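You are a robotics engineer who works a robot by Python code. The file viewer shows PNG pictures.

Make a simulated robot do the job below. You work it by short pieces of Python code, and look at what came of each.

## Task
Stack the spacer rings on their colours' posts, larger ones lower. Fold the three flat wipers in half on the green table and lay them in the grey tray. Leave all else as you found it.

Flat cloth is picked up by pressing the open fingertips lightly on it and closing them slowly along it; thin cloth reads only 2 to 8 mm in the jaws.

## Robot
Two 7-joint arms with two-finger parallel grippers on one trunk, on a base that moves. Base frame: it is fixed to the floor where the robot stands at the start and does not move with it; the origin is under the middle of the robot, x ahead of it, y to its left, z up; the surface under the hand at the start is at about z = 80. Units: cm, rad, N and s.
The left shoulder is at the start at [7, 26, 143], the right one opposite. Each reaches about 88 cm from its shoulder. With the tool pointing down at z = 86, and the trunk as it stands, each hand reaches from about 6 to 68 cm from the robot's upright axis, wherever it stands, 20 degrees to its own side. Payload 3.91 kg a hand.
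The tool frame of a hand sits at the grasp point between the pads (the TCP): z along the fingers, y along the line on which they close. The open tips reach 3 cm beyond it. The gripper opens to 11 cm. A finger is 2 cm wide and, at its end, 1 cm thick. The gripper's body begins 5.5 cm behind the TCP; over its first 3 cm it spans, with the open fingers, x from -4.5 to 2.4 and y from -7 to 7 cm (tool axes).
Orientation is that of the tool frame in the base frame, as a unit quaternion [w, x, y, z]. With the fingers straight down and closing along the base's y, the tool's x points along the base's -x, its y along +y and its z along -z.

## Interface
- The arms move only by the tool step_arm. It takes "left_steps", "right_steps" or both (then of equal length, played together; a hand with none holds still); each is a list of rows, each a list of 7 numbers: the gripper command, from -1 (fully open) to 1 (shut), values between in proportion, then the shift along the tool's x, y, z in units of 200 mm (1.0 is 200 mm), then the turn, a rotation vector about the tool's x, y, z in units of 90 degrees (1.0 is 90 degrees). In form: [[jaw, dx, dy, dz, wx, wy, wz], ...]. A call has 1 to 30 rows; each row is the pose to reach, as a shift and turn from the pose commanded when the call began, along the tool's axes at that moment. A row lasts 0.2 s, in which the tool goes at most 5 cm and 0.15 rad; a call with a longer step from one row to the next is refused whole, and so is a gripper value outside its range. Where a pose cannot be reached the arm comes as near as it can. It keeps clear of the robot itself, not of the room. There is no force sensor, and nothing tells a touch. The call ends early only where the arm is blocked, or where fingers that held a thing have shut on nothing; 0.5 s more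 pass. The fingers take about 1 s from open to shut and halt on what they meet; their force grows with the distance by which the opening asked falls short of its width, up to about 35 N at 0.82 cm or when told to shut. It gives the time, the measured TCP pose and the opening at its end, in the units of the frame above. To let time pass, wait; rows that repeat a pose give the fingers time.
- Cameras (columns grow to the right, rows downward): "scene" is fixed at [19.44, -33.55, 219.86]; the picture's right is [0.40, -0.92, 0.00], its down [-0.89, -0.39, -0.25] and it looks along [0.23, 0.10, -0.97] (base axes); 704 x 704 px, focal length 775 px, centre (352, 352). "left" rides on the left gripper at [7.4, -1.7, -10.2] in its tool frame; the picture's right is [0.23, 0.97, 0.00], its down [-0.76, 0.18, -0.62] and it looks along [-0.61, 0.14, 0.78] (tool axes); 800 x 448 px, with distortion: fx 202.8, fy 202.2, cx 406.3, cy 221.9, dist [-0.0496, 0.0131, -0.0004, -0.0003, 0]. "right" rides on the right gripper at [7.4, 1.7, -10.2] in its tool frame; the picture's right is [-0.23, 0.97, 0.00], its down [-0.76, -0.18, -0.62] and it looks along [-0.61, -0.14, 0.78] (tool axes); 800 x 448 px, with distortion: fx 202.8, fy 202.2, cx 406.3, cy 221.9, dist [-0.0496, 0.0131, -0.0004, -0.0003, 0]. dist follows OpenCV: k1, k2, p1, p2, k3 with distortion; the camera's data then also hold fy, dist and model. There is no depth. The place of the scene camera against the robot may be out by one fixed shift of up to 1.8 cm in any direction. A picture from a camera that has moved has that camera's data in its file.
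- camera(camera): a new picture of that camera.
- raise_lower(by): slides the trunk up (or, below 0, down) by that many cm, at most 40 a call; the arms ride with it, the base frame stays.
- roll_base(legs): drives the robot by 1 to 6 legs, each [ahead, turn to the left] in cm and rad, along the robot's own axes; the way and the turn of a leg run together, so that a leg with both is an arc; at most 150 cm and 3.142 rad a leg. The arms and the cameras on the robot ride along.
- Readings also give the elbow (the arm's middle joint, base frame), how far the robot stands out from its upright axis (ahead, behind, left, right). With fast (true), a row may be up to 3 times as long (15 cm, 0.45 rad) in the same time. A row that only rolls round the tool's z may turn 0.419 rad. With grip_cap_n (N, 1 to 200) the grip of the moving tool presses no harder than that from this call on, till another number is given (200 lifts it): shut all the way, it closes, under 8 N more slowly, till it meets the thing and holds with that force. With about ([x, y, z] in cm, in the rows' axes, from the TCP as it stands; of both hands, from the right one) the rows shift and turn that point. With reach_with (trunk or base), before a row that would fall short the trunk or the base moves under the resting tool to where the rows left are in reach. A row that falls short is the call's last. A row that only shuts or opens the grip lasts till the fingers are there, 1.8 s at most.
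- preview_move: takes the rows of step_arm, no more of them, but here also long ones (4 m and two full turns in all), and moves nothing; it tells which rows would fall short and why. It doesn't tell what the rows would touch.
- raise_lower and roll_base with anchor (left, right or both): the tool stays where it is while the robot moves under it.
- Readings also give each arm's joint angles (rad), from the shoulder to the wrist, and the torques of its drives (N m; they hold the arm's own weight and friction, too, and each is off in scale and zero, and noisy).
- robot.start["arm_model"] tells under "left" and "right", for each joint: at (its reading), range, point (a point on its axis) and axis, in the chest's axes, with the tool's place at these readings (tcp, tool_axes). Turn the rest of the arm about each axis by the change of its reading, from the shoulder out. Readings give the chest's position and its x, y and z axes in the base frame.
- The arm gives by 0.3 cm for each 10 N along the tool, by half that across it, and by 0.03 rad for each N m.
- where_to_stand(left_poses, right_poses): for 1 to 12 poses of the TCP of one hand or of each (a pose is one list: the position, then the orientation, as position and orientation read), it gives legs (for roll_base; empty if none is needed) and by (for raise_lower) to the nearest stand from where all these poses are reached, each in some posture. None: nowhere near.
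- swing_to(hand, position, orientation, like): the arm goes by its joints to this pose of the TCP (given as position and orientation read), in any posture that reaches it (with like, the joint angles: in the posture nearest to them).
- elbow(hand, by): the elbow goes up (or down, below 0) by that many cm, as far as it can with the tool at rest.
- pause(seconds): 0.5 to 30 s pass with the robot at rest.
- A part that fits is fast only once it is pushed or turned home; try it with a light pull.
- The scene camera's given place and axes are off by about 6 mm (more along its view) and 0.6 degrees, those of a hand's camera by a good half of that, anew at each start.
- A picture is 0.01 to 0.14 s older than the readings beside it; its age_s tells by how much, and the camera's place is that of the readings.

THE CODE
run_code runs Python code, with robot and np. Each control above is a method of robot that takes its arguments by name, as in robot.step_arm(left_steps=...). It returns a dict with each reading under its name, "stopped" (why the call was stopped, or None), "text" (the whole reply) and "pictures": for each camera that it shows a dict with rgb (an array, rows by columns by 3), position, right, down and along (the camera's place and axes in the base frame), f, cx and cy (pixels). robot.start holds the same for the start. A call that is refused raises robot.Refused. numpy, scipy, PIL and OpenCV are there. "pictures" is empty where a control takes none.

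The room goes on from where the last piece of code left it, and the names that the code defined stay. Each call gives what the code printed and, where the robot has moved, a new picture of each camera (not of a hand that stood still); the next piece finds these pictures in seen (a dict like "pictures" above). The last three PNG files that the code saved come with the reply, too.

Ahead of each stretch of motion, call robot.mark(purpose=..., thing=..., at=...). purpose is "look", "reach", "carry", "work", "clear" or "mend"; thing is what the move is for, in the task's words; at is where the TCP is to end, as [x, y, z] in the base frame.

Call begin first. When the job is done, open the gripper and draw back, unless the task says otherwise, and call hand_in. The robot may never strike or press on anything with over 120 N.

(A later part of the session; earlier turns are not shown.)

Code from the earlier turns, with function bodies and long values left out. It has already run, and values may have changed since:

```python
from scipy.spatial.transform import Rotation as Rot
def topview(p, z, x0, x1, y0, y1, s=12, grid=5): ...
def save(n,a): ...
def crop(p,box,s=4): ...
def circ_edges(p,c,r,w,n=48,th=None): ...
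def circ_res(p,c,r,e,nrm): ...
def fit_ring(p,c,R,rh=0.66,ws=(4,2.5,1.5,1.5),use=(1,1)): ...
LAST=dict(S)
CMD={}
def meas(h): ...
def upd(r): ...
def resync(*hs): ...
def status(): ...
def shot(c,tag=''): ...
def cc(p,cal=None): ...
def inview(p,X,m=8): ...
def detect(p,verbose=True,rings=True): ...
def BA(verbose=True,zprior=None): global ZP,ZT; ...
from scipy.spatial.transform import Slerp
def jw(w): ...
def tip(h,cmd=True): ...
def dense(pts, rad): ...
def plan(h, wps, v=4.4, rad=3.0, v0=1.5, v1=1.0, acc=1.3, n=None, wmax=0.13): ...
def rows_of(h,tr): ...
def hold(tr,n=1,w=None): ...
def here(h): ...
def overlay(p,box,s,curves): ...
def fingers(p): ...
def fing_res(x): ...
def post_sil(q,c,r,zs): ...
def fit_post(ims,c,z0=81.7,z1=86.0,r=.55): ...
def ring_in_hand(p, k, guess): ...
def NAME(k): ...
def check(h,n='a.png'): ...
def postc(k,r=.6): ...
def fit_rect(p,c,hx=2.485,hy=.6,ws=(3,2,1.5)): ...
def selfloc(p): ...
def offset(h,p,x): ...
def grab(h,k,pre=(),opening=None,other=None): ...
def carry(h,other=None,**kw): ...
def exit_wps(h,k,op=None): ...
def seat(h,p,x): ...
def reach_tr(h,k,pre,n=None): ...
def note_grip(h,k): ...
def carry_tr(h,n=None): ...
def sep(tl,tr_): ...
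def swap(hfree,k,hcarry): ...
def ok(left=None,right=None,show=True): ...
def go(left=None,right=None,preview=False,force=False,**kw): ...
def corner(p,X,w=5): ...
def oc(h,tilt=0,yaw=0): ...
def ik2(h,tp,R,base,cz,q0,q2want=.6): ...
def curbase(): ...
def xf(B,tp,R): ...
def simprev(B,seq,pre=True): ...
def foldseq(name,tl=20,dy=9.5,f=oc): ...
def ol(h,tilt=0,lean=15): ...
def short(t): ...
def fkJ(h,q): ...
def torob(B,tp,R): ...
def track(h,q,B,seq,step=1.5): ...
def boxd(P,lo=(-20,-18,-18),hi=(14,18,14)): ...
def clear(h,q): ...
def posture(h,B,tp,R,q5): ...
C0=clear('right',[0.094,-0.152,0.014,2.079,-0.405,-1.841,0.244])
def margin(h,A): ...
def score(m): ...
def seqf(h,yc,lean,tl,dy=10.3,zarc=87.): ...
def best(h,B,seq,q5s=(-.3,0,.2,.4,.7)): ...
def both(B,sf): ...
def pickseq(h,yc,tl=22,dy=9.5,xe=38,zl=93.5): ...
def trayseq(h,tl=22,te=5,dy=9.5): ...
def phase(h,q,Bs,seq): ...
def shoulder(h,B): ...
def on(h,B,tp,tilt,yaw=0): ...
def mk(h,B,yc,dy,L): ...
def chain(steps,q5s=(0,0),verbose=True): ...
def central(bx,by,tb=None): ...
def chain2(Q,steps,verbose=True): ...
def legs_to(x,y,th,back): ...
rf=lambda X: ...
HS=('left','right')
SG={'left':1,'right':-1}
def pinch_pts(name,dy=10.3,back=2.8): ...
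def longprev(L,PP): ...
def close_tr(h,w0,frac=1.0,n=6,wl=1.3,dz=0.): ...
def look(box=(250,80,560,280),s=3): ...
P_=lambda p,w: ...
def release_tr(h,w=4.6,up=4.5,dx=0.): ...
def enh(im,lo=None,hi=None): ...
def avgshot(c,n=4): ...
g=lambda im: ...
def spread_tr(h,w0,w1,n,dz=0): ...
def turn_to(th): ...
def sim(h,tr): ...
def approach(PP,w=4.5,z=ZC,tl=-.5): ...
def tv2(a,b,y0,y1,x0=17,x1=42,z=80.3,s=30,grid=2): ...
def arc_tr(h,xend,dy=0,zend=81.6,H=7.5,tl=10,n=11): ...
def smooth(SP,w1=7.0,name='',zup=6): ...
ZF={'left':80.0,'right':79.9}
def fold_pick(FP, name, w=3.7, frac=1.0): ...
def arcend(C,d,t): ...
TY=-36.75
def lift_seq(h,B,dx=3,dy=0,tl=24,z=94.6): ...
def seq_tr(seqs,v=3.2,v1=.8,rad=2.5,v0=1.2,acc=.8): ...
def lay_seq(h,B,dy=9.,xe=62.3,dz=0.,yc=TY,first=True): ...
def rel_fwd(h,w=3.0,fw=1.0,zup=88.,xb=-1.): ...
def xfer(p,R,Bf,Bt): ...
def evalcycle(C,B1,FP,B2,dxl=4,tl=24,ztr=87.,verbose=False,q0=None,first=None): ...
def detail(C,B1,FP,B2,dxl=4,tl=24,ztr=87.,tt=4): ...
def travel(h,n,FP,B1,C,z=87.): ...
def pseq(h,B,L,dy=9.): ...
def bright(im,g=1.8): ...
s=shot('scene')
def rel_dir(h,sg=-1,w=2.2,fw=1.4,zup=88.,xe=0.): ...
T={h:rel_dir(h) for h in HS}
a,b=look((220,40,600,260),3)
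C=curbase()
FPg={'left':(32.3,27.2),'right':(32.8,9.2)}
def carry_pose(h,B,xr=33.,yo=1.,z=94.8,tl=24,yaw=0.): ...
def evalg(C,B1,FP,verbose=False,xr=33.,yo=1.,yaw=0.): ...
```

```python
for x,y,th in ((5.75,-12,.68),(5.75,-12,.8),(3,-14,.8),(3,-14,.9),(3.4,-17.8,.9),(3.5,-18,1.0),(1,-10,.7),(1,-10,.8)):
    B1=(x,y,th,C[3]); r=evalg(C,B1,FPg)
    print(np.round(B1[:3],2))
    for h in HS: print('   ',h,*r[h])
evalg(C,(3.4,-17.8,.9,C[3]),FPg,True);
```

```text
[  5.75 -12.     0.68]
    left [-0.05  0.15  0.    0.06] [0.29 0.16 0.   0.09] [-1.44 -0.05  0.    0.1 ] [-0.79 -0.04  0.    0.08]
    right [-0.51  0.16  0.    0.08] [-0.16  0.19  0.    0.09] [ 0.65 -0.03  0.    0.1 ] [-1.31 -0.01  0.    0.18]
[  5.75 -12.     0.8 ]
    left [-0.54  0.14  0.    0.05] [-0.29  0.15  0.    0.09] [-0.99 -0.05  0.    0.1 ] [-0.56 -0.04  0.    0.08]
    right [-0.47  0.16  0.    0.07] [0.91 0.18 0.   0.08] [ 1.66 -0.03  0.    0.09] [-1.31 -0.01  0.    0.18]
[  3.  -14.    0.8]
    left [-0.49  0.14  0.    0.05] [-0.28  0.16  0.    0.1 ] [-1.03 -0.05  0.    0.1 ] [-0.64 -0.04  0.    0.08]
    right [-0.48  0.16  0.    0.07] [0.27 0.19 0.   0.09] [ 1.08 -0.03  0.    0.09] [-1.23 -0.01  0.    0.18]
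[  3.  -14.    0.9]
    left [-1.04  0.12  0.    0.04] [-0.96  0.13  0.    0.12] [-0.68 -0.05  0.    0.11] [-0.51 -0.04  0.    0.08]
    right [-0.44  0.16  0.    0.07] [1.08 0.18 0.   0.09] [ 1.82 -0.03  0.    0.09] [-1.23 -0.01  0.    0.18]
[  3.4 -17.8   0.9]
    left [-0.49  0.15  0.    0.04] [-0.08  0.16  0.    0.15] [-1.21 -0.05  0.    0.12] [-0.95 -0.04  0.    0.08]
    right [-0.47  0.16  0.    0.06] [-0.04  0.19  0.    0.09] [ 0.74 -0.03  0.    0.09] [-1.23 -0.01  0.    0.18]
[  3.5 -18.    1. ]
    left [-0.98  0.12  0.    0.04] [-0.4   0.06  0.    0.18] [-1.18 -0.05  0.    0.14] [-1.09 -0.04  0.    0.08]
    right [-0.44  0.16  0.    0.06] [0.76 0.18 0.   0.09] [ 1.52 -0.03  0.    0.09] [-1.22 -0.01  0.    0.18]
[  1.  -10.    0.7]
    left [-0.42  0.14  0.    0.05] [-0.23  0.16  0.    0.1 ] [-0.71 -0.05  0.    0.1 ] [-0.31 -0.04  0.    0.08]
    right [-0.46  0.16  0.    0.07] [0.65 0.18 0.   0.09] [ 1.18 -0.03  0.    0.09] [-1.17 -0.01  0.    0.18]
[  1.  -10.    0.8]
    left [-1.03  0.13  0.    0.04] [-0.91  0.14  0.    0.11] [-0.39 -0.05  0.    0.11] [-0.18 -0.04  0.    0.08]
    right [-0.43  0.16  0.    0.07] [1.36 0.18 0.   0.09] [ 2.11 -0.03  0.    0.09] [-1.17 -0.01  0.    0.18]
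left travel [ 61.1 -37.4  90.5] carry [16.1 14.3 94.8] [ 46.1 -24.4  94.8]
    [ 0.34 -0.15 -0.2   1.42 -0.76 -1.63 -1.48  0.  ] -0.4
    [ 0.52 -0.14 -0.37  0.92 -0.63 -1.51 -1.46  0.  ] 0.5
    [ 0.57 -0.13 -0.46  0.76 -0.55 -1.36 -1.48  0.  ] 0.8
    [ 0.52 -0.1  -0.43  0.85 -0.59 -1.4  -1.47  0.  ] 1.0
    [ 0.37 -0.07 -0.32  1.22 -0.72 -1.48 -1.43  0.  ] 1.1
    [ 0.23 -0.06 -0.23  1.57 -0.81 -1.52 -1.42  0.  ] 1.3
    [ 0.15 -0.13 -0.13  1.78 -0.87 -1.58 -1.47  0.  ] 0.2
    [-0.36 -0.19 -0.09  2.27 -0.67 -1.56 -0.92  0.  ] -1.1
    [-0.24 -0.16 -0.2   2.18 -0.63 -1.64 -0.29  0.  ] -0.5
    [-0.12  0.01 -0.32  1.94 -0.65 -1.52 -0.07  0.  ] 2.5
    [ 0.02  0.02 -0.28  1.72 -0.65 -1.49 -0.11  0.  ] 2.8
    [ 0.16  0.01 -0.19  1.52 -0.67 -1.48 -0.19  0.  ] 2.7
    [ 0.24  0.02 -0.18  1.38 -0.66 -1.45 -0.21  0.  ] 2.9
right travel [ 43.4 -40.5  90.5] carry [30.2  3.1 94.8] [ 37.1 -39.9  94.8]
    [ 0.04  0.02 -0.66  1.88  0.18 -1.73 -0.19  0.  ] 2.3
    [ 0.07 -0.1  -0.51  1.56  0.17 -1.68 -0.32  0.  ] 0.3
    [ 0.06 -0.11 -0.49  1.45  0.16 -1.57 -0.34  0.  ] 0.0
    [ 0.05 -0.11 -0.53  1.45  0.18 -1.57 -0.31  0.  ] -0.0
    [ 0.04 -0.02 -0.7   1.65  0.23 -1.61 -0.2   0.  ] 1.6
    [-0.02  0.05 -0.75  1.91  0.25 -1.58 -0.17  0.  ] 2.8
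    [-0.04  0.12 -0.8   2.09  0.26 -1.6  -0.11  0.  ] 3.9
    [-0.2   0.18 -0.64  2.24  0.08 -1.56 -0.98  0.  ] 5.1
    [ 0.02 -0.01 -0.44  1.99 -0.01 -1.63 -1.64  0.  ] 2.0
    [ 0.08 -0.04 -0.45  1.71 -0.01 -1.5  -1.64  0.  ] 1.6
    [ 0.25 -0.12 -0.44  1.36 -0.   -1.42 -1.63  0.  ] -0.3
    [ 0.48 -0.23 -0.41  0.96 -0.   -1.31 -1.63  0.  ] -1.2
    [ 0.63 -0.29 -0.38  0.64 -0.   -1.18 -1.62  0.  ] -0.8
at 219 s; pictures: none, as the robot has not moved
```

```python
def evalg2(C,l1,l2,FP,xr=33.,yo=1.,yaw=0.,verbose=False):
    B1=arcend(C,*l1); B2=arcend(B1,*l2); res={}; xm=0
    for h in HS:
        q=np.array(LAST[h+'_joint angles'])
        pp=np.array([FP[h][0]+.7-1.85,FP[h][1]])
        s0=[xfer(np.r_[pp,90.5],on(h,B1,pp,10),B1,C)]
        o,A0=track(h,q,C,s0,3); O=[o]
        a=np.r_[pp-[1.6,0],80]
        s1=[(np.r_[pp,83.3],oc(h,-4)),(np.r_[pp,80],oc(h,-4)),(a,oc(h,-4))]
        o,A1=track(h,o[-1,:7],B1,s1,3); O.append(o)
        s1=[(p,on(h,B1,p,t)) for p,t in((a+[-.5,0,4],5),(a+[-1.5,0,9.5],16),(a+[-2,-1,14],22))]+[carry_pose(h,B1,xr,yo,yaw=yaw)]
        o,A2=track(h,o[-1,:7],B1,s1,3); O.append(o)
        if h=='left':
            cp=s1[-1][0]; cq=carry_pose('right',B1,xr,yo,yaw=yaw)[0]; e=cp+(cp-cq)/18*3.5
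            sw=np.array([xfer(e,np.eye(3),B1,arcend(B1,l2[0]*s,l2[1]*s))[0] for s in np.linspace(0,1,15)])
            xm=np.min(np.hypot(sw[:,0]-55.1,sw[:,1]+9))
        y=TY+SG[h]*9
        s2=[((47,y,95),on(h,B2,(47,y),22))]+lay_seq(h,B2,xe=64,dz=1.5,first=False)
        o,A3=track(h,o[-1,:7],B2,s2,3); O.append(o)
        res[h]=np.round([margin(h,A) for A in (A0,A1,A2,A3)],2)
        if verbose:
            print(h,'travel',np.round(s0[0][0],1),'carry',np.round(s1[-1][0],1),np.round(xfer(*s1[-1],B1,B2)[0],1))
            for q in np.vstack(O): print('   ',np.round(q,2),round(clear(h,q[:7])-C0,1))
    col=max(P[0]-6*np.cos(P[2])+11.5*abs(np.sin(P[2])) for P in [arcend(B1,l2[0]*s,l2[1]*s) for s in np.linspace(0,1,11)])
    return B1,B2,res,xm,col
out=[]
for l1 in ((-10,1.35),(-10,1.43),(-14,1.4)):
  for th2 in (-.53,-.43,-.35):
    for yo,yaw in ((1,0),(4,0),(4,-.2)):
        l2=(-l1[0],th2-(C[2]+l1[1]))
        B1,B2,res,xm,col=evalg2(C,l1,l2,FPg,32,yo,yaw)
        print(l1,np.round(B2[:3],2),yo,yaw,'L',res['left'][:,0],'R',res['right'][:,0],'jl',min(res[h][:,1].min() for h in HS),'post',round(xm,1),'col',round(col,1))
```

```text
(-10, 1.35) [ 12.58 -16.47  -0.53] 1 0 L [-0.1   0.22 -1.79 -1.4 ] R [-0.5  -0.82 -0.06 -1.35] jl -0.07 post 10.3 col 13.2
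(-10, 1.35) [ 12.58 -16.47  -0.53] 4 0 L [-0.1   0.22 -2.67 -2.37] R [-0.5  -0.82 -0.06 -1.21] jl -0.1 post 8.4 col 13.2
(-10, 1.35) [ 12.58 -16.47  -0.53] 4 -0.2 L [-0.1   0.22 -2.14 -2.1 ] R [-0.5  -0.82 -0.06 -1.29] jl -0.07 post 6.6 col 13.2
(-10, 1.35) [ 12.6  -15.99  -0.43] 1 0 L [-0.1   0.22 -1.79 -1.26] R [-0.5  -0.82 -0.06 -0.56] jl -0.07 post 9.6 col 11.9
(-10, 1.35) [ 12.6  -15.99  -0.43] 4 0 L [-0.1   0.22 -2.67 -2.17] R [-0.5  -0.82 -0.06 -0.39] jl -0.1 post 7.7 col 11.9
(-10, 1.35) [ 12.6  -15.99  -0.43] 4 -0.2 L [-0.1   0.22 -2.14 -1.94] R [-0.5  -0.82 -0.06 -0.54] jl -0.07 post 6.0 col 11.9
(-10, 1.35) [ 12.6  -15.61  -0.35] 1 0 L [-0.1   0.22 -1.79 -1.11] R [-0.5  -0.82 -0.06  0.06] jl -0.07 post 8.9 col 10.9
(-10, 1.35) [ 12.6  -15.61  -0.35] 4 0 L [-0.1   0.22 -2.67 -1.97] R [-0.5  -0.82 -0.06  0.21] jl -0.1 post 7.1 col 10.9
(-10, 1.35) [ 12.6  -15.61  -0.35] 4 -0.2 L [-0.1   0.22 -2.14 -1.8 ] R [-0.5  -0.82 -0.06  0.05] jl -0.07 post 5.5 col 10.9
(-10, 1.43) [ 12.58 -16.47  -0.53] 1 0 L [-0.44 -0.   -1.55 -1.33] R [-0.48 -0.13  0.65 -1.34] jl -0.07 post 10.1 col 13.2
(-10, 1.43) [ 12.58 -16.47  -0.53] 4 0 L [-0.44 -0.   -2.58 -2.28] R [-0.48 -0.13  0.65 -1.2 ] jl -0.1 post 8.4 col 13.2
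(-10, 1.43) [ 12.58 -16.47  -0.53] 4 -0.2 L [-0.44 -0.   -2.33 -2.12] R [-0.48 -0.13  0.65 -1.26] jl -0.07 post 6.5 col 13.2
(-10, 1.43) [ 12.59 -16.    -0.43] 1 0 L [-0.44 -0.   -1.55 -1.19] R [-0.48 -0.13  0.65 -0.54] jl -0.07 post 9.6 col 11.9
(-10, 1.43) [ 12.59 -16.    -0.43] 4 0 L [-0.44 -0.   -2.58 -2.08] R [-0.48 -0.13  0.65 -0.38] jl -0.1 post 7.7 col 11.9
(-10, 1.43) [ 12.59 -16.    -0.43] 4 -0.2 L [-0.44 -0.   -2.33 -1.96] R [-0.48 -0.13  0.65 -0.51] jl -0.07 post 5.9 col 11.9
(-10, 1.43) [ 12.57 -15.61  -0.35] 1 0 L [-0.44 -0.   -1.55 -1.04] R [-0.48 -0.13  0.65  0.07] jl -0.07 post 9.0 col 10.9
(-10, 1.43) [ 12.57 -15.61  -0.35] 4 0 L [-0.44 -0.   -2.58 -1.88] R [-0.48 -0.13  0.65  0.22] jl -0.1 post 7.1 col 10.9
(-10, 1.43) [ 12.57 -15.61  -0.35] 4 -0.2 L [-0.44 -0.   -2.33 -1.82] R [-0.48 -0.13  0.65  0.07] jl -0.07 post 5.6 col 10.9
(-14, 1.4) [ 12.58 -16.48  -0.53] 1 0 L [-0.34  0.42 -1.83 -1.66] R [-0.47 -0.42  0.31 -1.25] jl -0.07 post 10.6 col 13.2
(-14, 1.4) [ 12.58 -16.48  -0.53] 4 0 L [-0.34  0.42 -2.62 -2.65] R [-0.47 -0.42  0.31 -1.13] jl -0.1 post 8.8 col 13.2
(-14, 1.4) [ 12.58 -16.48  -0.53] 4 -0.2 L [-0.34  0.42 -2.75 -2.54] R [-0.47 -0.42  0.31 -1.19] jl -0.07 post 6.9 col 13.2
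(-14, 1.4) [ 12.6  -15.81  -0.43] 1 0 L [-0.34  0.42 -1.83 -1.5 ] R [-0.47 -0.42  0.31 -0.41] jl -0.07 post 9.8 col 11.9
(-14, 1.4) [ 12.6  -15.81  -0.43] 4 0 L [-0.34  0.42 -2.62 -2.43] R [-0.47 -0.42  0.31 -0.27] jl -0.1 post 7.9 col 11.9
(-14, 1.4) [ 12.6  -15.81  -0.43] 4 -0.2 L [-0.34  0.42 -2.75 -2.36] R [-0.47 -0.42  0.31 -0.41] jl -0.07 post 6.1 col 11.9
(-14, 1.4) [ 12.58 -15.28  -0.35] 1 0 L [-0.34  0.42 -1.83 -1.34] R [-0.47 -0.42  0.31  0.21] jl -0.07 post 9.1 col 10.9
(-14, 1.4) [ 12.58 -15.28  -0.35] 4 0 L [-0.34  0.42 -2.62 -2.22] R [-0.47 -0.42  0.31  0.34] jl -0.1 post 7.0 col 10.9
(-14, 1.4) [ 12.58 -15.28  -0.35] 4 -0.2 L [-0.34  0.42 -2.75 -2.21] R [-0.47 -0.42  0.31  0.18] jl -0.07 post 5.4 col 10.9
at 219 s; pictures: none, as the robot has not moved
```

```python
for l1 in ((-10,1.4),):
  for th2 in (-.4,):
   for xr in (33,37):
    for yo,yaw in ((-2,0),(-5,0),(-8,0),(-2,.25),(-5,.25),(-5,-.25),(-8,-.25)):
        l2=(-l1[0],th2-(C[2]+l1[1]))
        B1,B2,res,xm,col=evalg2(C,l1,l2,FPg,xr,yo,yaw)
        print(xr,yo,yaw,'L',res['left'][:,0],'R',res['right'][:,0],'jl',min(res[h][:,1].min() for h in HS),'post',round(xm,1),'col',round(col,1))
```

```text
33 -2 0 L [-0.32  0.06 -1.15 -0.15] R [-0.49 -0.38  0.39 -0.4 ] jl -0.07 post 9.9 col 11.5
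33 -5 0 L [-0.32  0.06 -1.05  0.21] R [-0.49 -0.38  0.39 -0.5 ] jl -0.09 post 11.3 col 11.5
33 -8 0 L [-0.32  0.06 -1.01  0.51] R [-0.49 -0.38  0.39 -0.63] jl -0.11 post 12.5 col 11.5
33 -2 0.25 L [-0.32  0.06 -1.32 -0.33] R [-0.49 -0.38  0.39 -0.19] jl -0.05 post 12.8 col 11.5
33 -5 0.25 L [-0.32  0.06 -1.2   0.07] R [-0.49 -0.38  0.39 -0.3 ] jl -0.05 post 14.3 col 11.5
33 -5 -0.25 L [-0.32  0.06 -0.93  0.11] R [-0.49 -0.38  0.39 -0.84] jl -0.13 post 8.7 col 11.5
33 -8 -0.25 L [-0.32  0.06 -0.88  0.37] R [-0.49 -0.38  0.39 -0.89] jl -0.15 post 9.7 col 11.5
37 -2 0 L [-0.32  0.06 -0.57  0.41] R [-0.49 -0.38  0.39 -0.07] jl 0.01 post 6.6 col 11.5
37 -5 0 L [-0.32  0.06 -0.59  0.67] R [-0.49 -0.38  0.39 -0.17] jl -0.02 post 7.8 col 11.5
37 -8 0 L [-0.32  0.06 -0.6   0.78] R [-0.49 -0.38  0.39 -0.27] jl -0.04 post 8.7 col 11.5
37 -2 0.25 L [-0.32  0.06 -0.69  0.3 ] R [-0.49 -0.38  0.39  0.07] jl 0.02 post 9.4 col 11.5
37 -5 0.25 L [-0.32  0.06 -0.7   0.58] R [-0.49 -0.38  0.39 -0.02] jl 0.03 post 10.6 col 11.5
37 -5 -0.25 L [-0.32  0.06 -0.49  0.33] R [-0.49 -0.38  0.39 -0.37] jl -0.06 post 5.0 col 11.5
37 -8 -0.25 L [-0.32  0.06 -0.5   0.38] R [-0.49 -0.38  0.39 -0.44] jl -0.08 post 6.2 col 11.5
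at 219 s; pictures: none, as the robot has not moved
```

```python
C=curbase(); L1=(-10,1.4); B1=arcend(C,*L1); print(B1)
E={}
for h in HS:
    pp=np.array([FPg[h][0]+.7-1.85,FPg[h][1]]); E[h]=xfer(np.r_[pp,90.6],on(h,B1,pp,10),B1,C)
c0=(tip('left')+tip('right'))/2; c1=(E['left'][0]+E['right'][0])/2
d0=tip('left')-c0; d1=E['left'][0]-c1
dm=(d0+d1); dm=dm/np.linalg.norm(dm)*9
W={}
for h in HS:
    Rm=Slerp([0,1],Rot.from_matrix([CMD[h][1],E[h][1]]))(.5).as_matrix()
    W[h]=[((c0+c1)/2+SG[h]*dm+[0,0,.5],Rm,3.),(E[h][0],E[h][1],3.7)]
n=max(len(plan(h,W[h],wmax=.14)) for h in HS); T={h:plan(h,W[h],n=n,wmax=.14) for h in HS}
for h in HS: print(sim(h,T[h]))
PL,PR=[np.array([p+3*R[:,2] for p,R,j in T[h]]) for h in ('left','right')]
print(len(PL)); print(np.round(np.c_[PL,PR,np.linalg.norm(PL-PR,axis=1)],1)); print(ok(T['left'],T['right']))
```

```text
(np.float64(3.5161634251963694), np.float64(-18.04502252697381), np.float64(0.8741930234472216), np.float64(142.79))
(array([-0.33,  0.16,  0.  ,  0.05]), array([ 0.32, -0.15, -0.17,  1.46, -0.74, -1.65, -1.51,  0.  ]))
(array([-0.49,  0.16,  0.  ,  0.06]), array([ 0.05,  0.  , -0.67,  1.86,  0.15, -1.73, -0.18,  0.  ]))
12
[[ 52.3 -27.8  88.2  51.2 -45.5  88.2  17.6]
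 [ 53.3 -28.2  88.4  50.5 -45.2  88.4  17.2]
 [ 54.5 -28.8  88.8  49.5 -45.   88.8  17. ]
 [ 55.7 -29.3  89.1  48.6 -44.6  89.1  17. ]
 [ 56.9 -29.9  89.5  47.7 -44.2  89.4  17. ]
 [ 57.9 -30.7  89.7  46.9 -43.6  89.7  17. ]
 [ 58.8 -31.6  90.   46.3 -43.   89.9  17. ]
 [ 59.7 -32.6  90.1  45.7 -42.2  90.1  16.9]
 [ 60.4 -33.8  90.3  45.2 -41.3  90.3  17. ]
 [ 61.1 -34.8  90.4  44.7 -40.5  90.4  17.3]
 [ 61.6 -35.6  90.5  44.4 -39.9  90.5  17.7]
 [ 61.9 -36.   90.6  44.2 -39.5  90.6  18. ]]
True
at 219 s; pictures: scene
```

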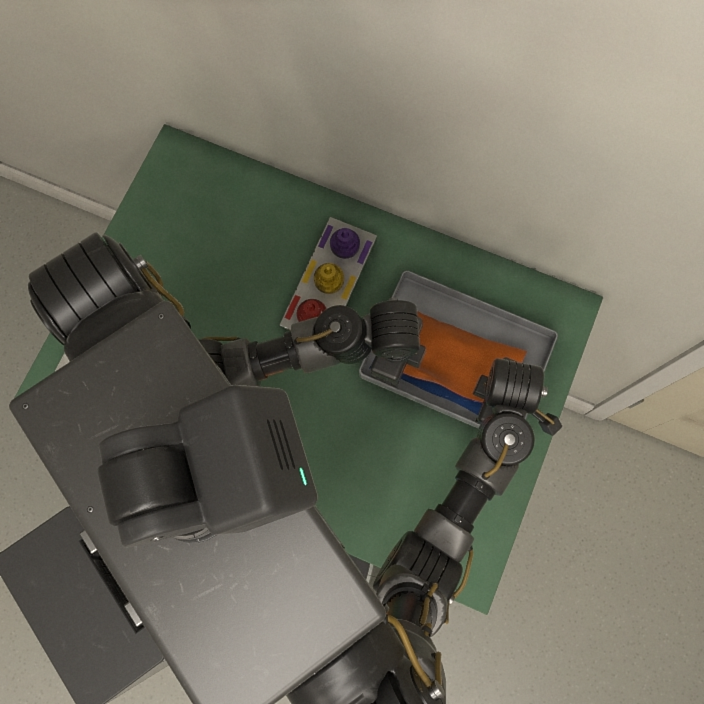

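```python
robot.mark(purpose='reach',thing='grey wiper',at=T['left'][-1][0].tolist())
go(T['left'],T['right'])
a,b=shot('left'),shot('right'); KEEP={'a':a,'b':b}
save('a.png',np.vstack([bright(crop(a,(200,20,640,270),3),1.3),bright(crop(b,(200,20,640,270),3),1.3)]))
```

```text
left 12 rows tip [ 61.91 -36.16  90.58] err [ 0.05 -0.17 -0.02] rot [-0.005  0.003  0.002] w 3.53 elb z 108.4 chest 142.8 t 222.3
right 12 rows tip [ 44.28 -39.64  90.49] err [ 0.07 -0.1  -0.11] rot [-0.    -0.002  0.002] w 3.63 elb z 105.1 chest 142.8 t 222.3
at 222 s; pictures: scene, right, left, a.png
```

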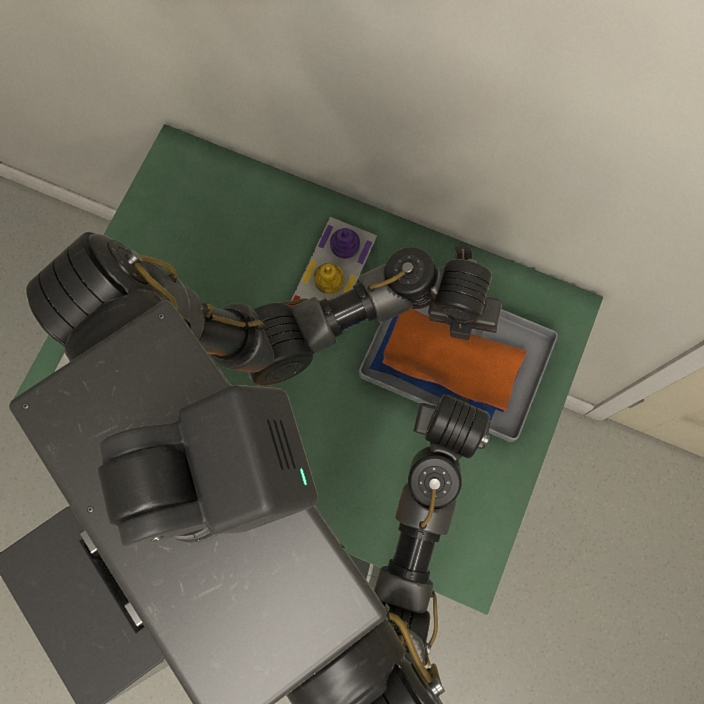

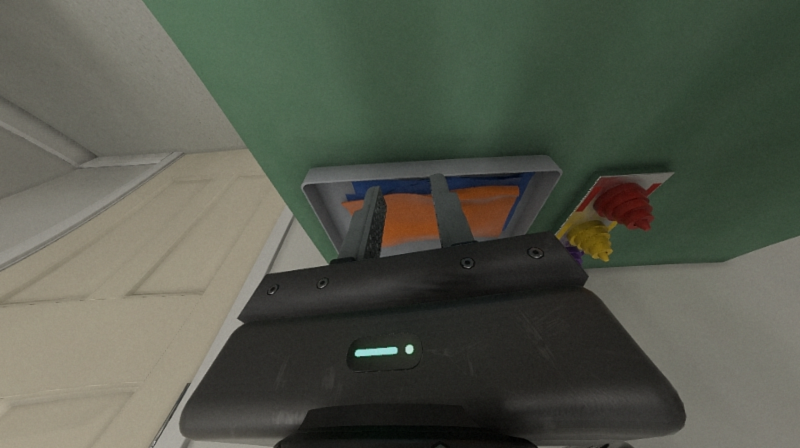

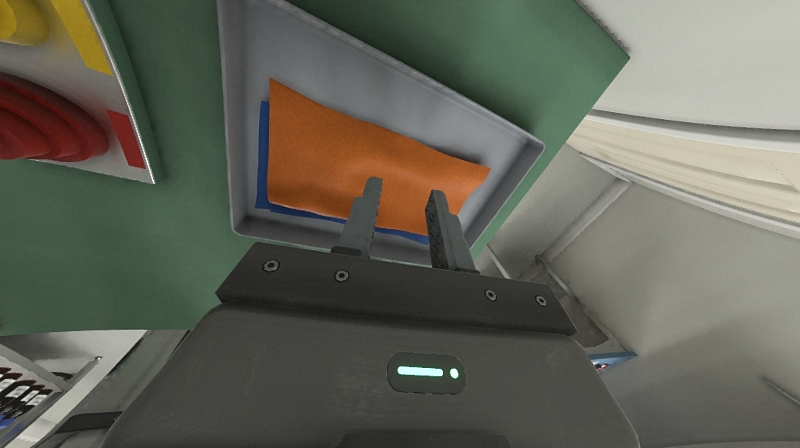

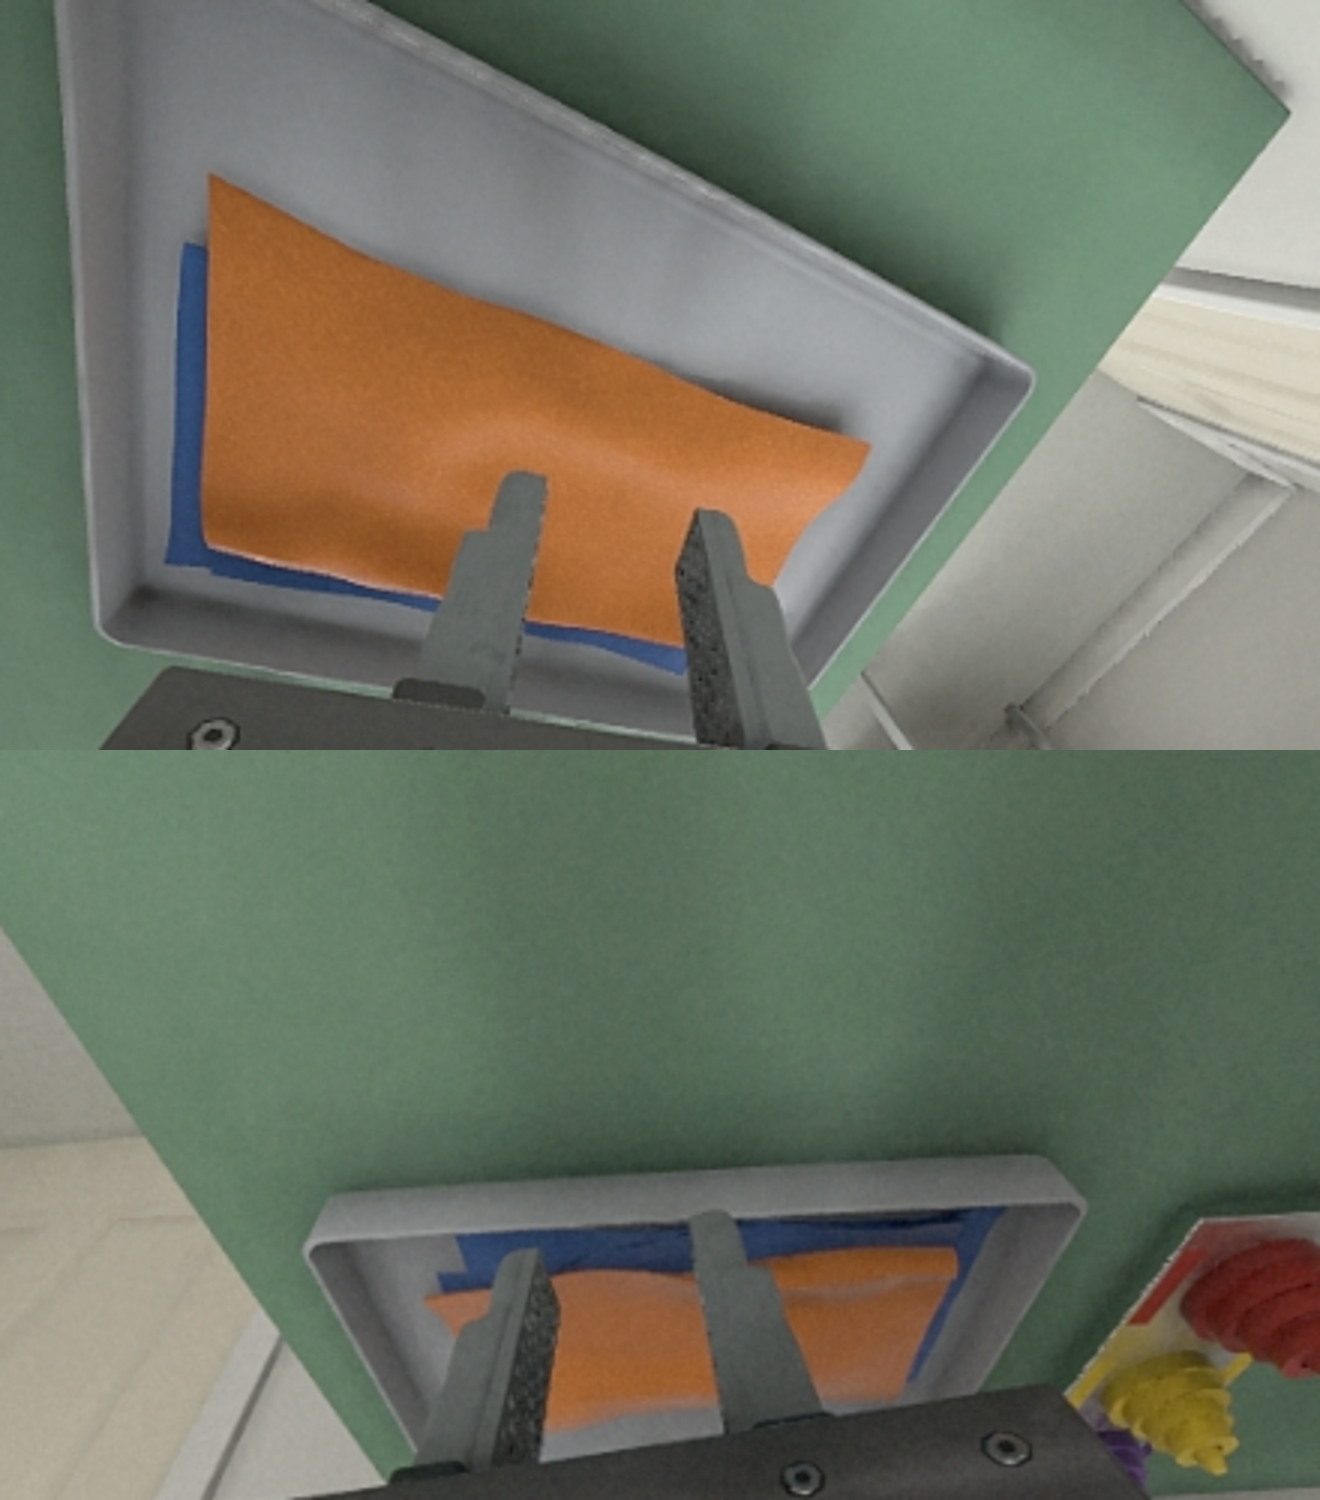

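```python
A=np.mean([shot('left')['rgb'].astype(float) for _ in range(4)],0).astype(np.uint8); aa=dict(a); aa['rgb']=A
save('a.png',np.vstack([bright(crop(aa,(255,65,385,145),10),1.3),bright(crop(aa,(375,115,505,195),10),1.3)]))
s=shot('scene')
save('t.png',np.vstack([topview(cc(aa),81.5,48,68,-52,-20,s=30,grid=2),topview(cc(s),81.5,48,68,-52,-20,s=30,grid=2)]))
print(np.round(cc(aa)['position'],1),np.round(cc(b)['position'],1))
```

```text
[ 67.7 -31.2 103.7] [ 34.3 -39.3 102.5]
at 222 s; pictures: a.png, t.png
```

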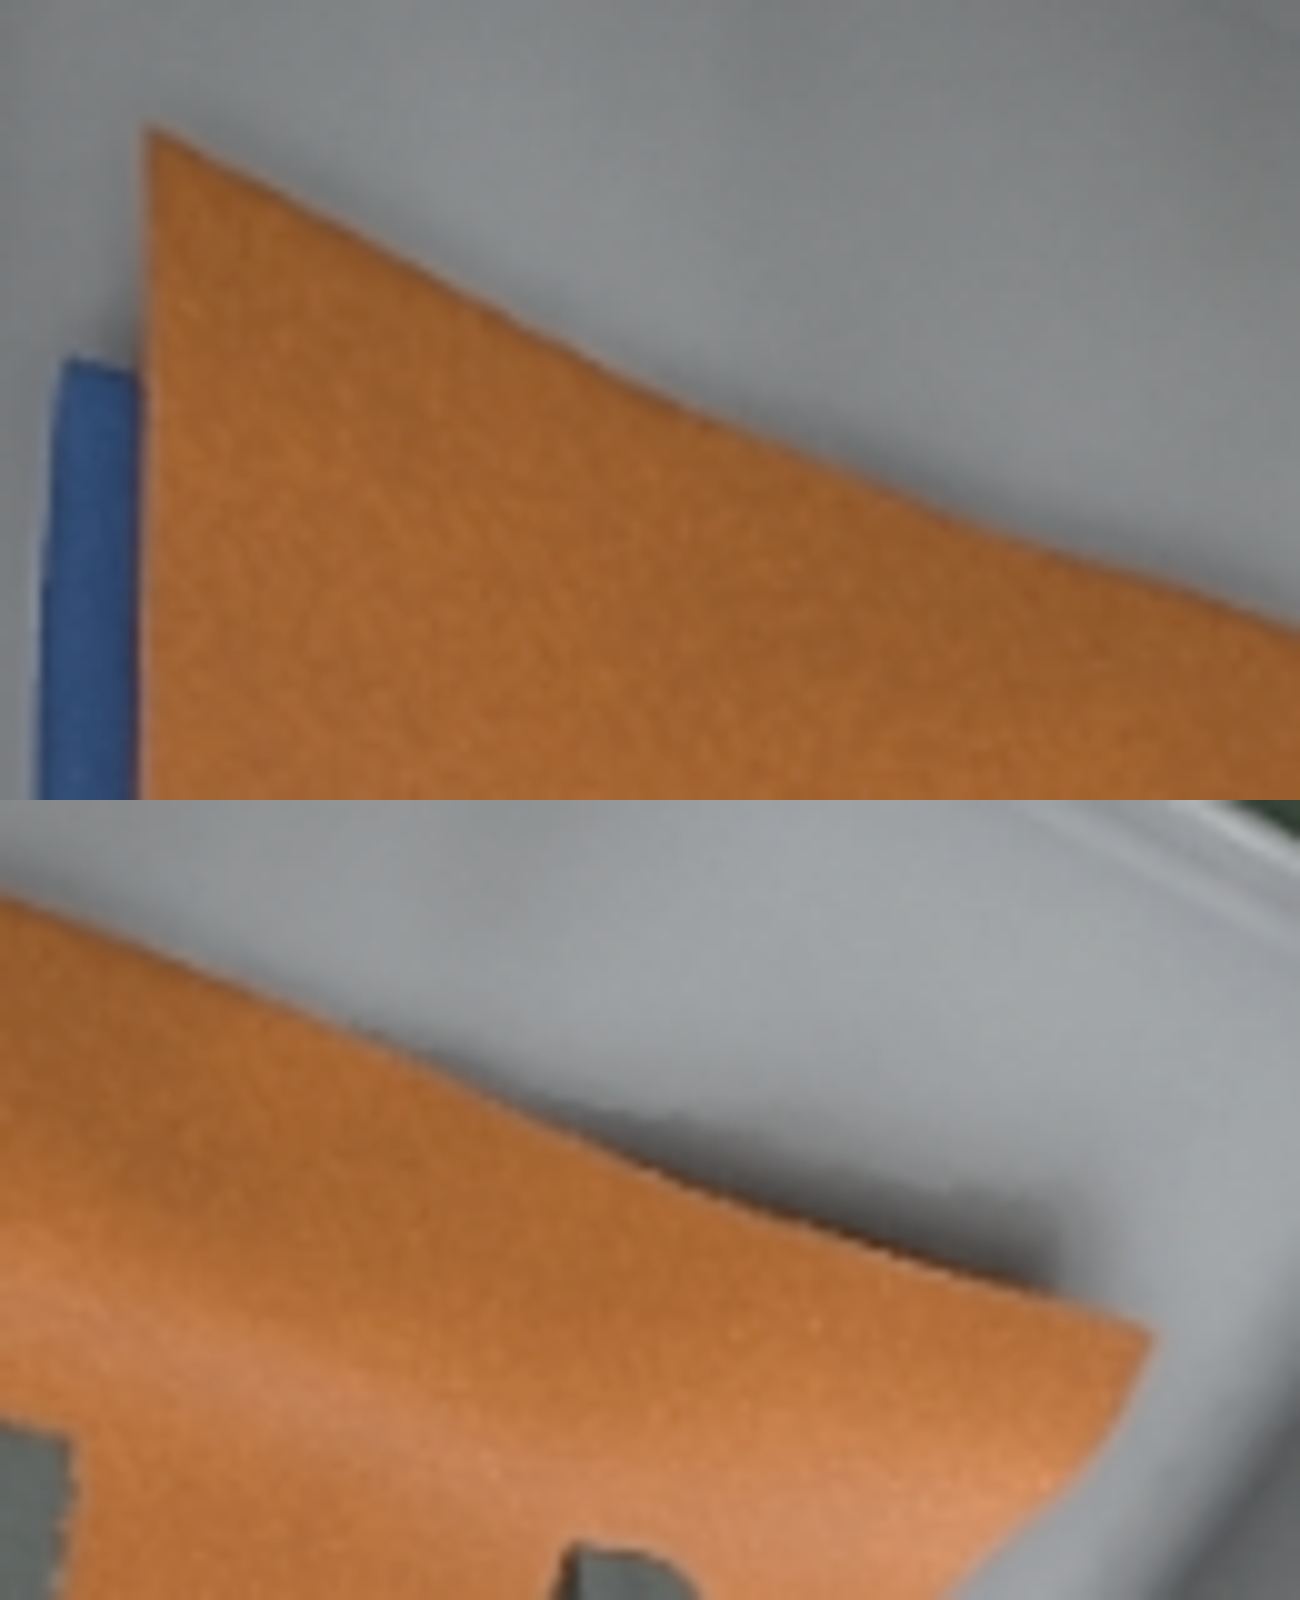

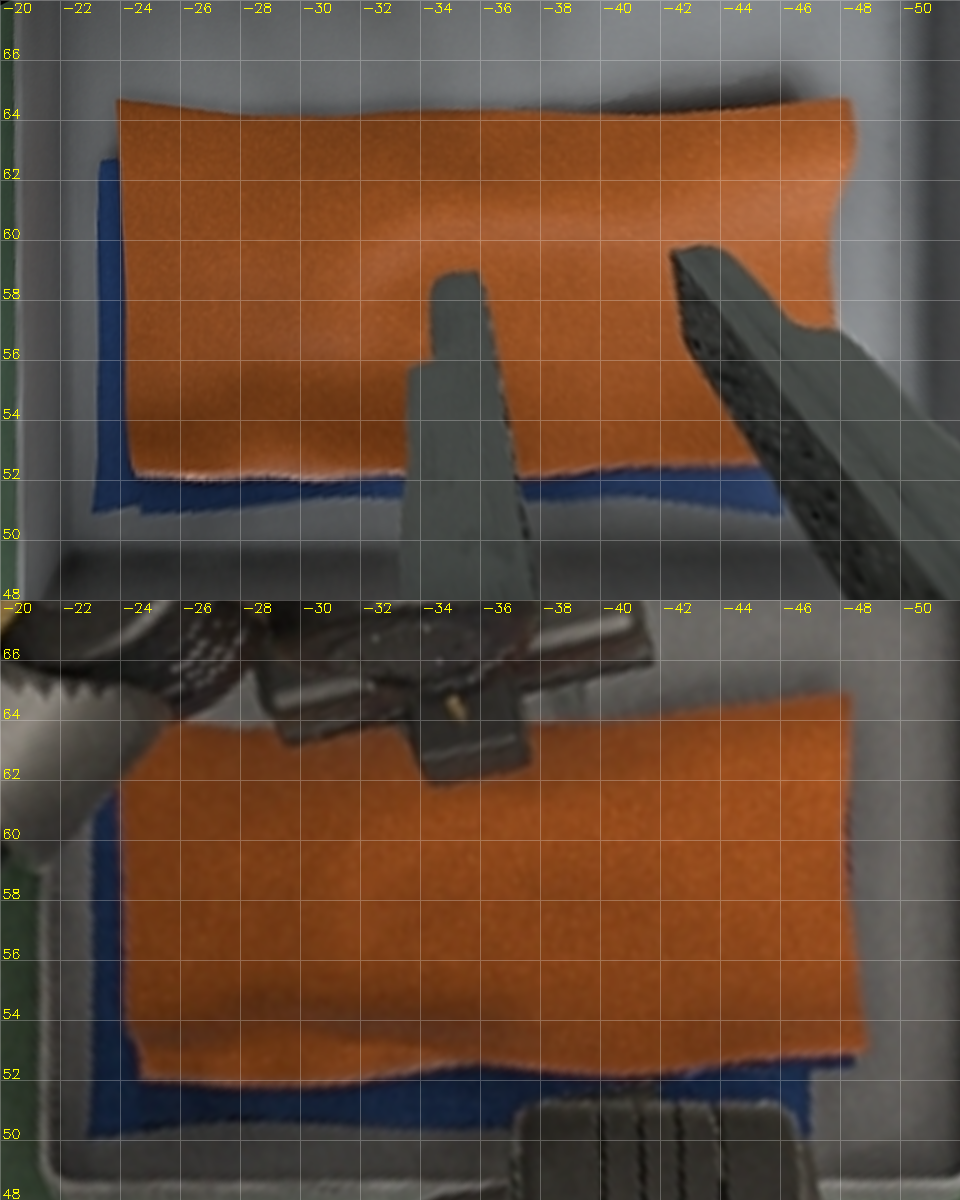

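```python
robot.mark(purpose='reach',thing='grey wiper',at=[31.2,27.2,93.6])
r=robot.roll_base(legs=[[float(L1[0]),float(L1[1])]]); upd(r); resync(); status()
a,b=look((220,40,620,280),3)
save('t.png',tv2(a,b,2,35,15,39,80.3,s=30))
```

```text
left tip [31.33 27.27 90.57] w 3.53 elb [2.1, 11.6, 108.4] q [0.325, -0.143, -0.176, 1.45, -0.744, -1.644, -1.497]
right tip [31.73  9.22 90.51] w 3.63 elb [29.3, -24.8, 105.1] q [0.049, 0.0, -0.656, 1.859, 0.134, -1.724, -0.173]
chest [3.55, -18.03, 142.8] base [3.24, -17.94, 0.871] t 226.2 stopped None
at 226 s; pictures: scene, right, left, a.png, t.png
```

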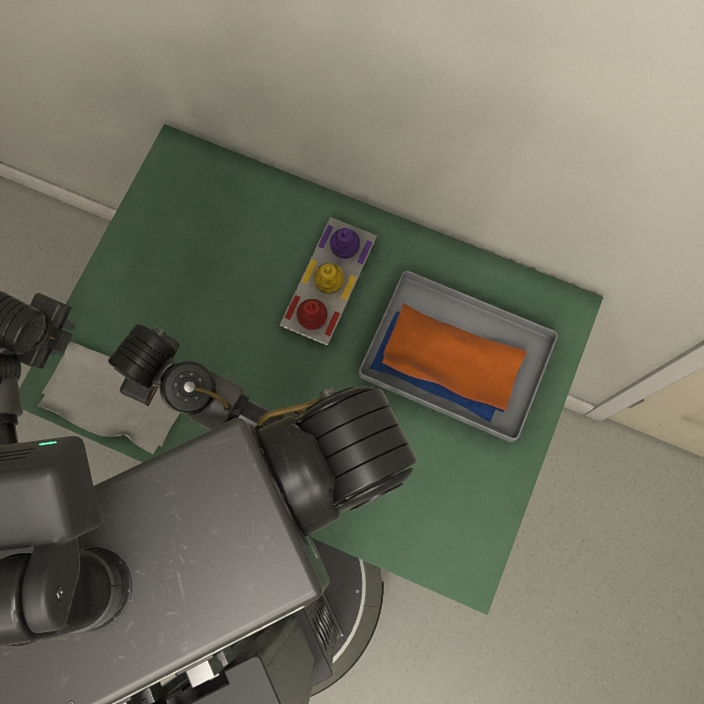

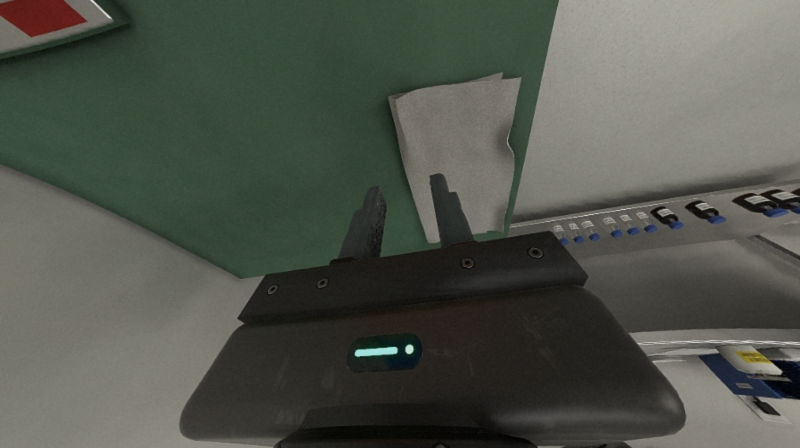

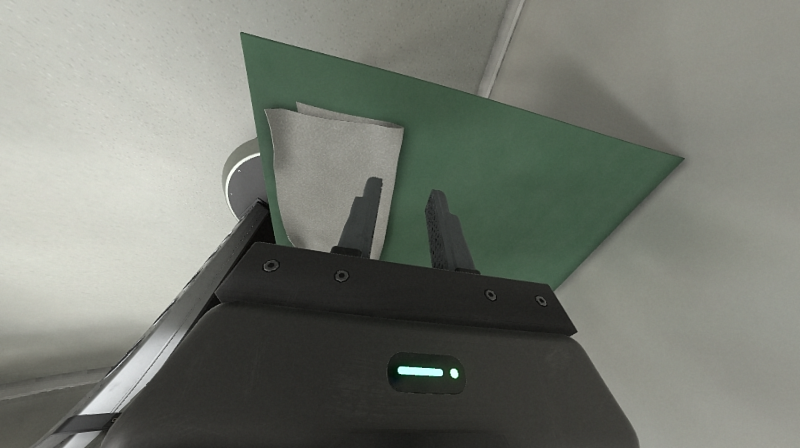

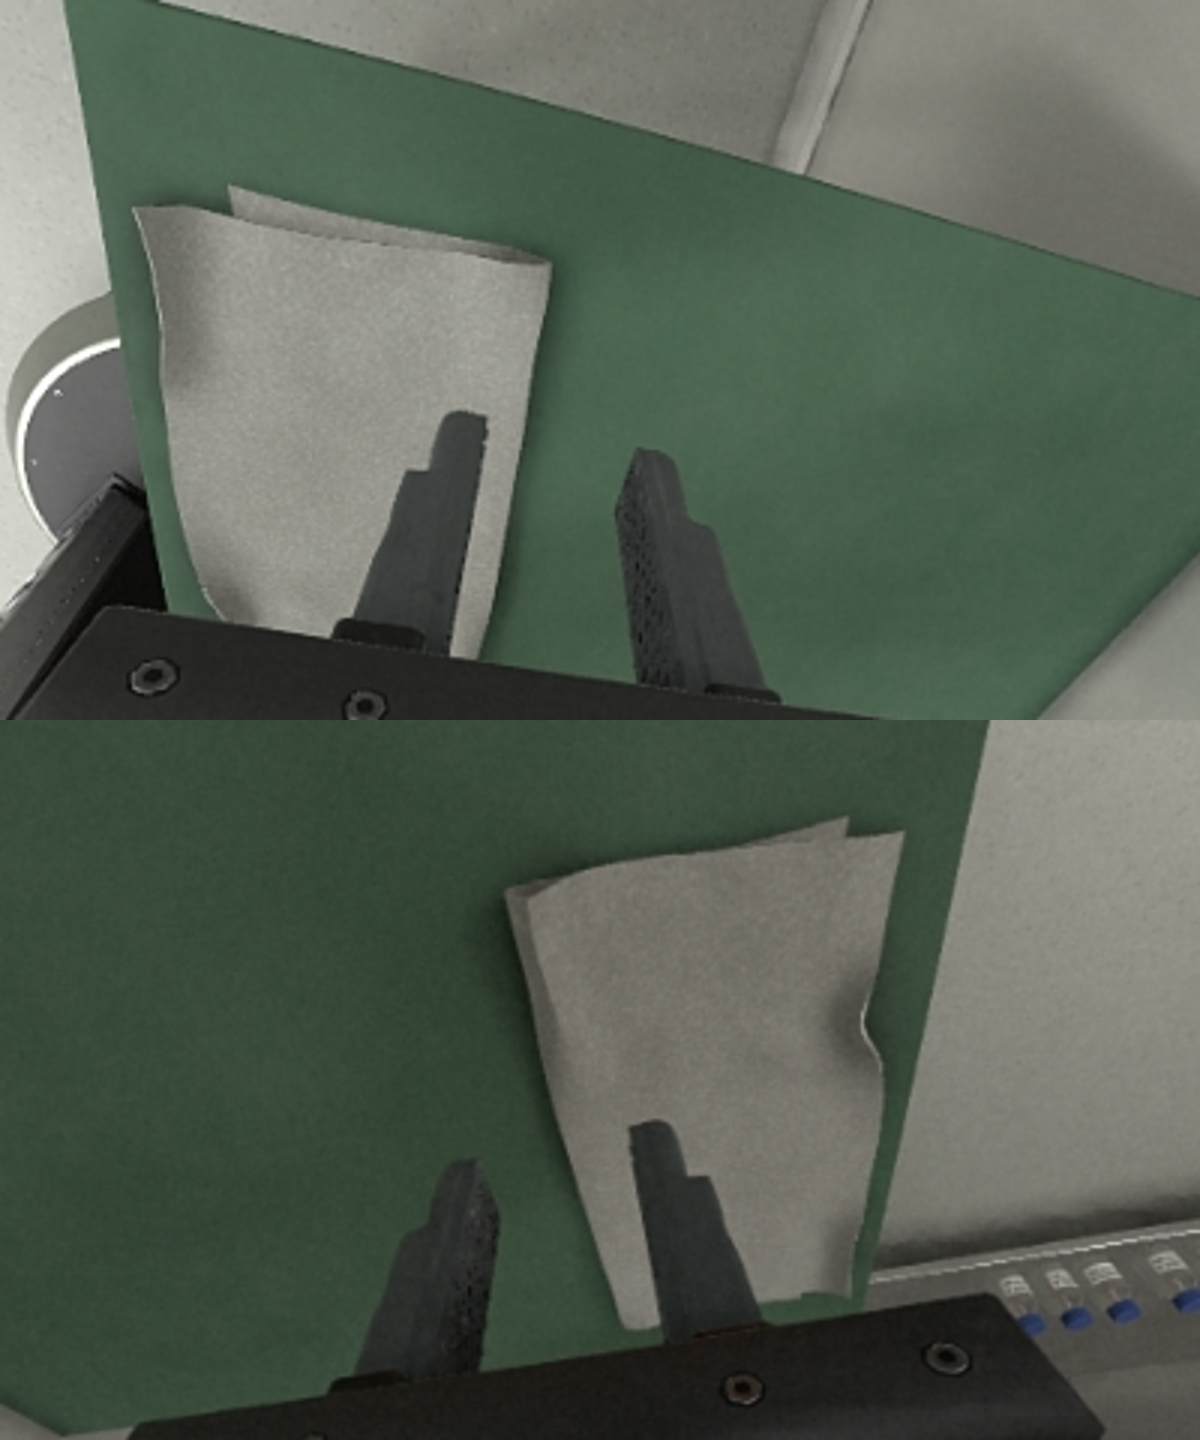

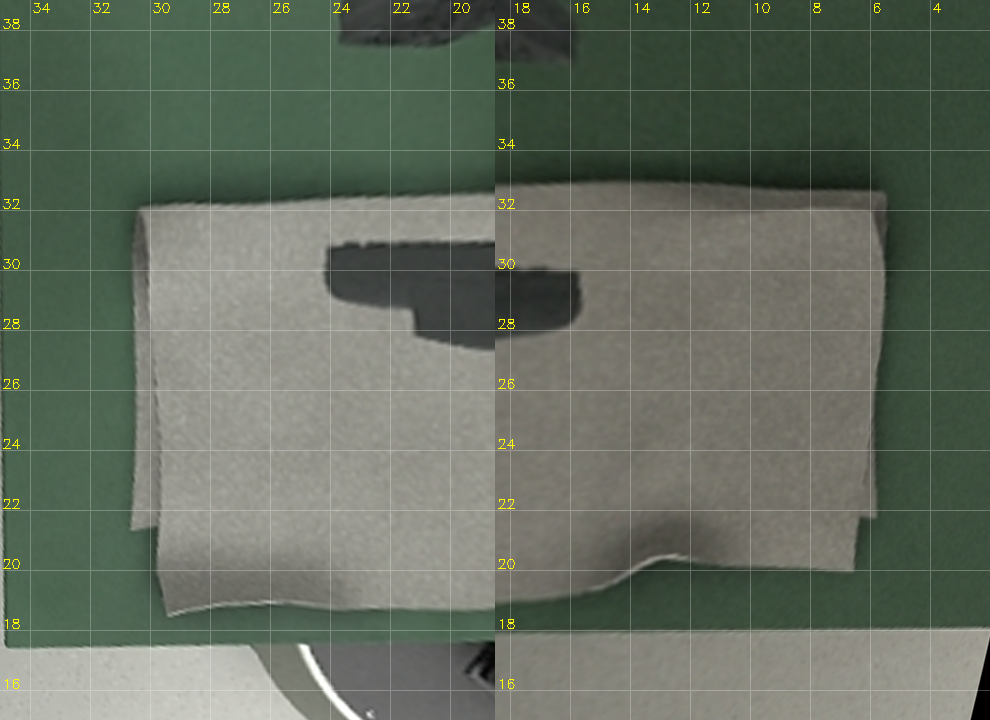

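```python
FPg={'left':(32.25,27.1),'right':(32.8,9.1)}; w=4.0; FR={'left':-.37,'right':.05}
PP={h:np.array([FPg[h][0]+.7-w/2,FPg[h][1]]) for h in HS}
f=lambda h,n:plan(h,[(np.r_[PP[h],83.3],oc(h,-4),w),(np.r_[PP[h],ZF[h]],oc(h,-4),w)],v1=.35,rad=1.5,n=n)
n=max(len(f(h,None)) for h in HS); T={h:f(h,n) for h in HS}
for h in HS: print(sim(h,T[h]))
robot.mark(purpose='reach',thing='grey wiper',at=[*PP['left'],83])
go(T['left'],T['right'])
a0_,b0_=shot('left'),shot('right')
save('a.png',np.vstack([crop(a0_,(240,80,520,240),4),crop(b0_,(300,80,580,240),4)]))
```

```text
(array([0.07, 0.17, 0.  , 0.1 ]), array([ 0.53, -0.1 , -0.42,  0.83, -0.56, -1.39, -1.49,  0.  ]))
(array([-0.23,  0.18,  0.  ,  0.07]), array([ 0.08, -0.12, -0.51,  1.42,  0.12, -1.56, -0.3 ,  0.  ]))
left 5 rows tip [30.86 27.02 80.22] err [-0.09 -0.08  0.22] rot [-0.    -0.005 -0.   ] w 4.06 elb z 111.8 chest 142.81 t 227.9
right 5 rows tip [31.48  9.09 80.14] err [-0.02 -0.01  0.24] rot [ 0.004 -0.003 -0.002] w 3.93 elb z 105.8 chest 142.81 t 227.9
at 228 s; pictures: scene, right, left, a.png
```

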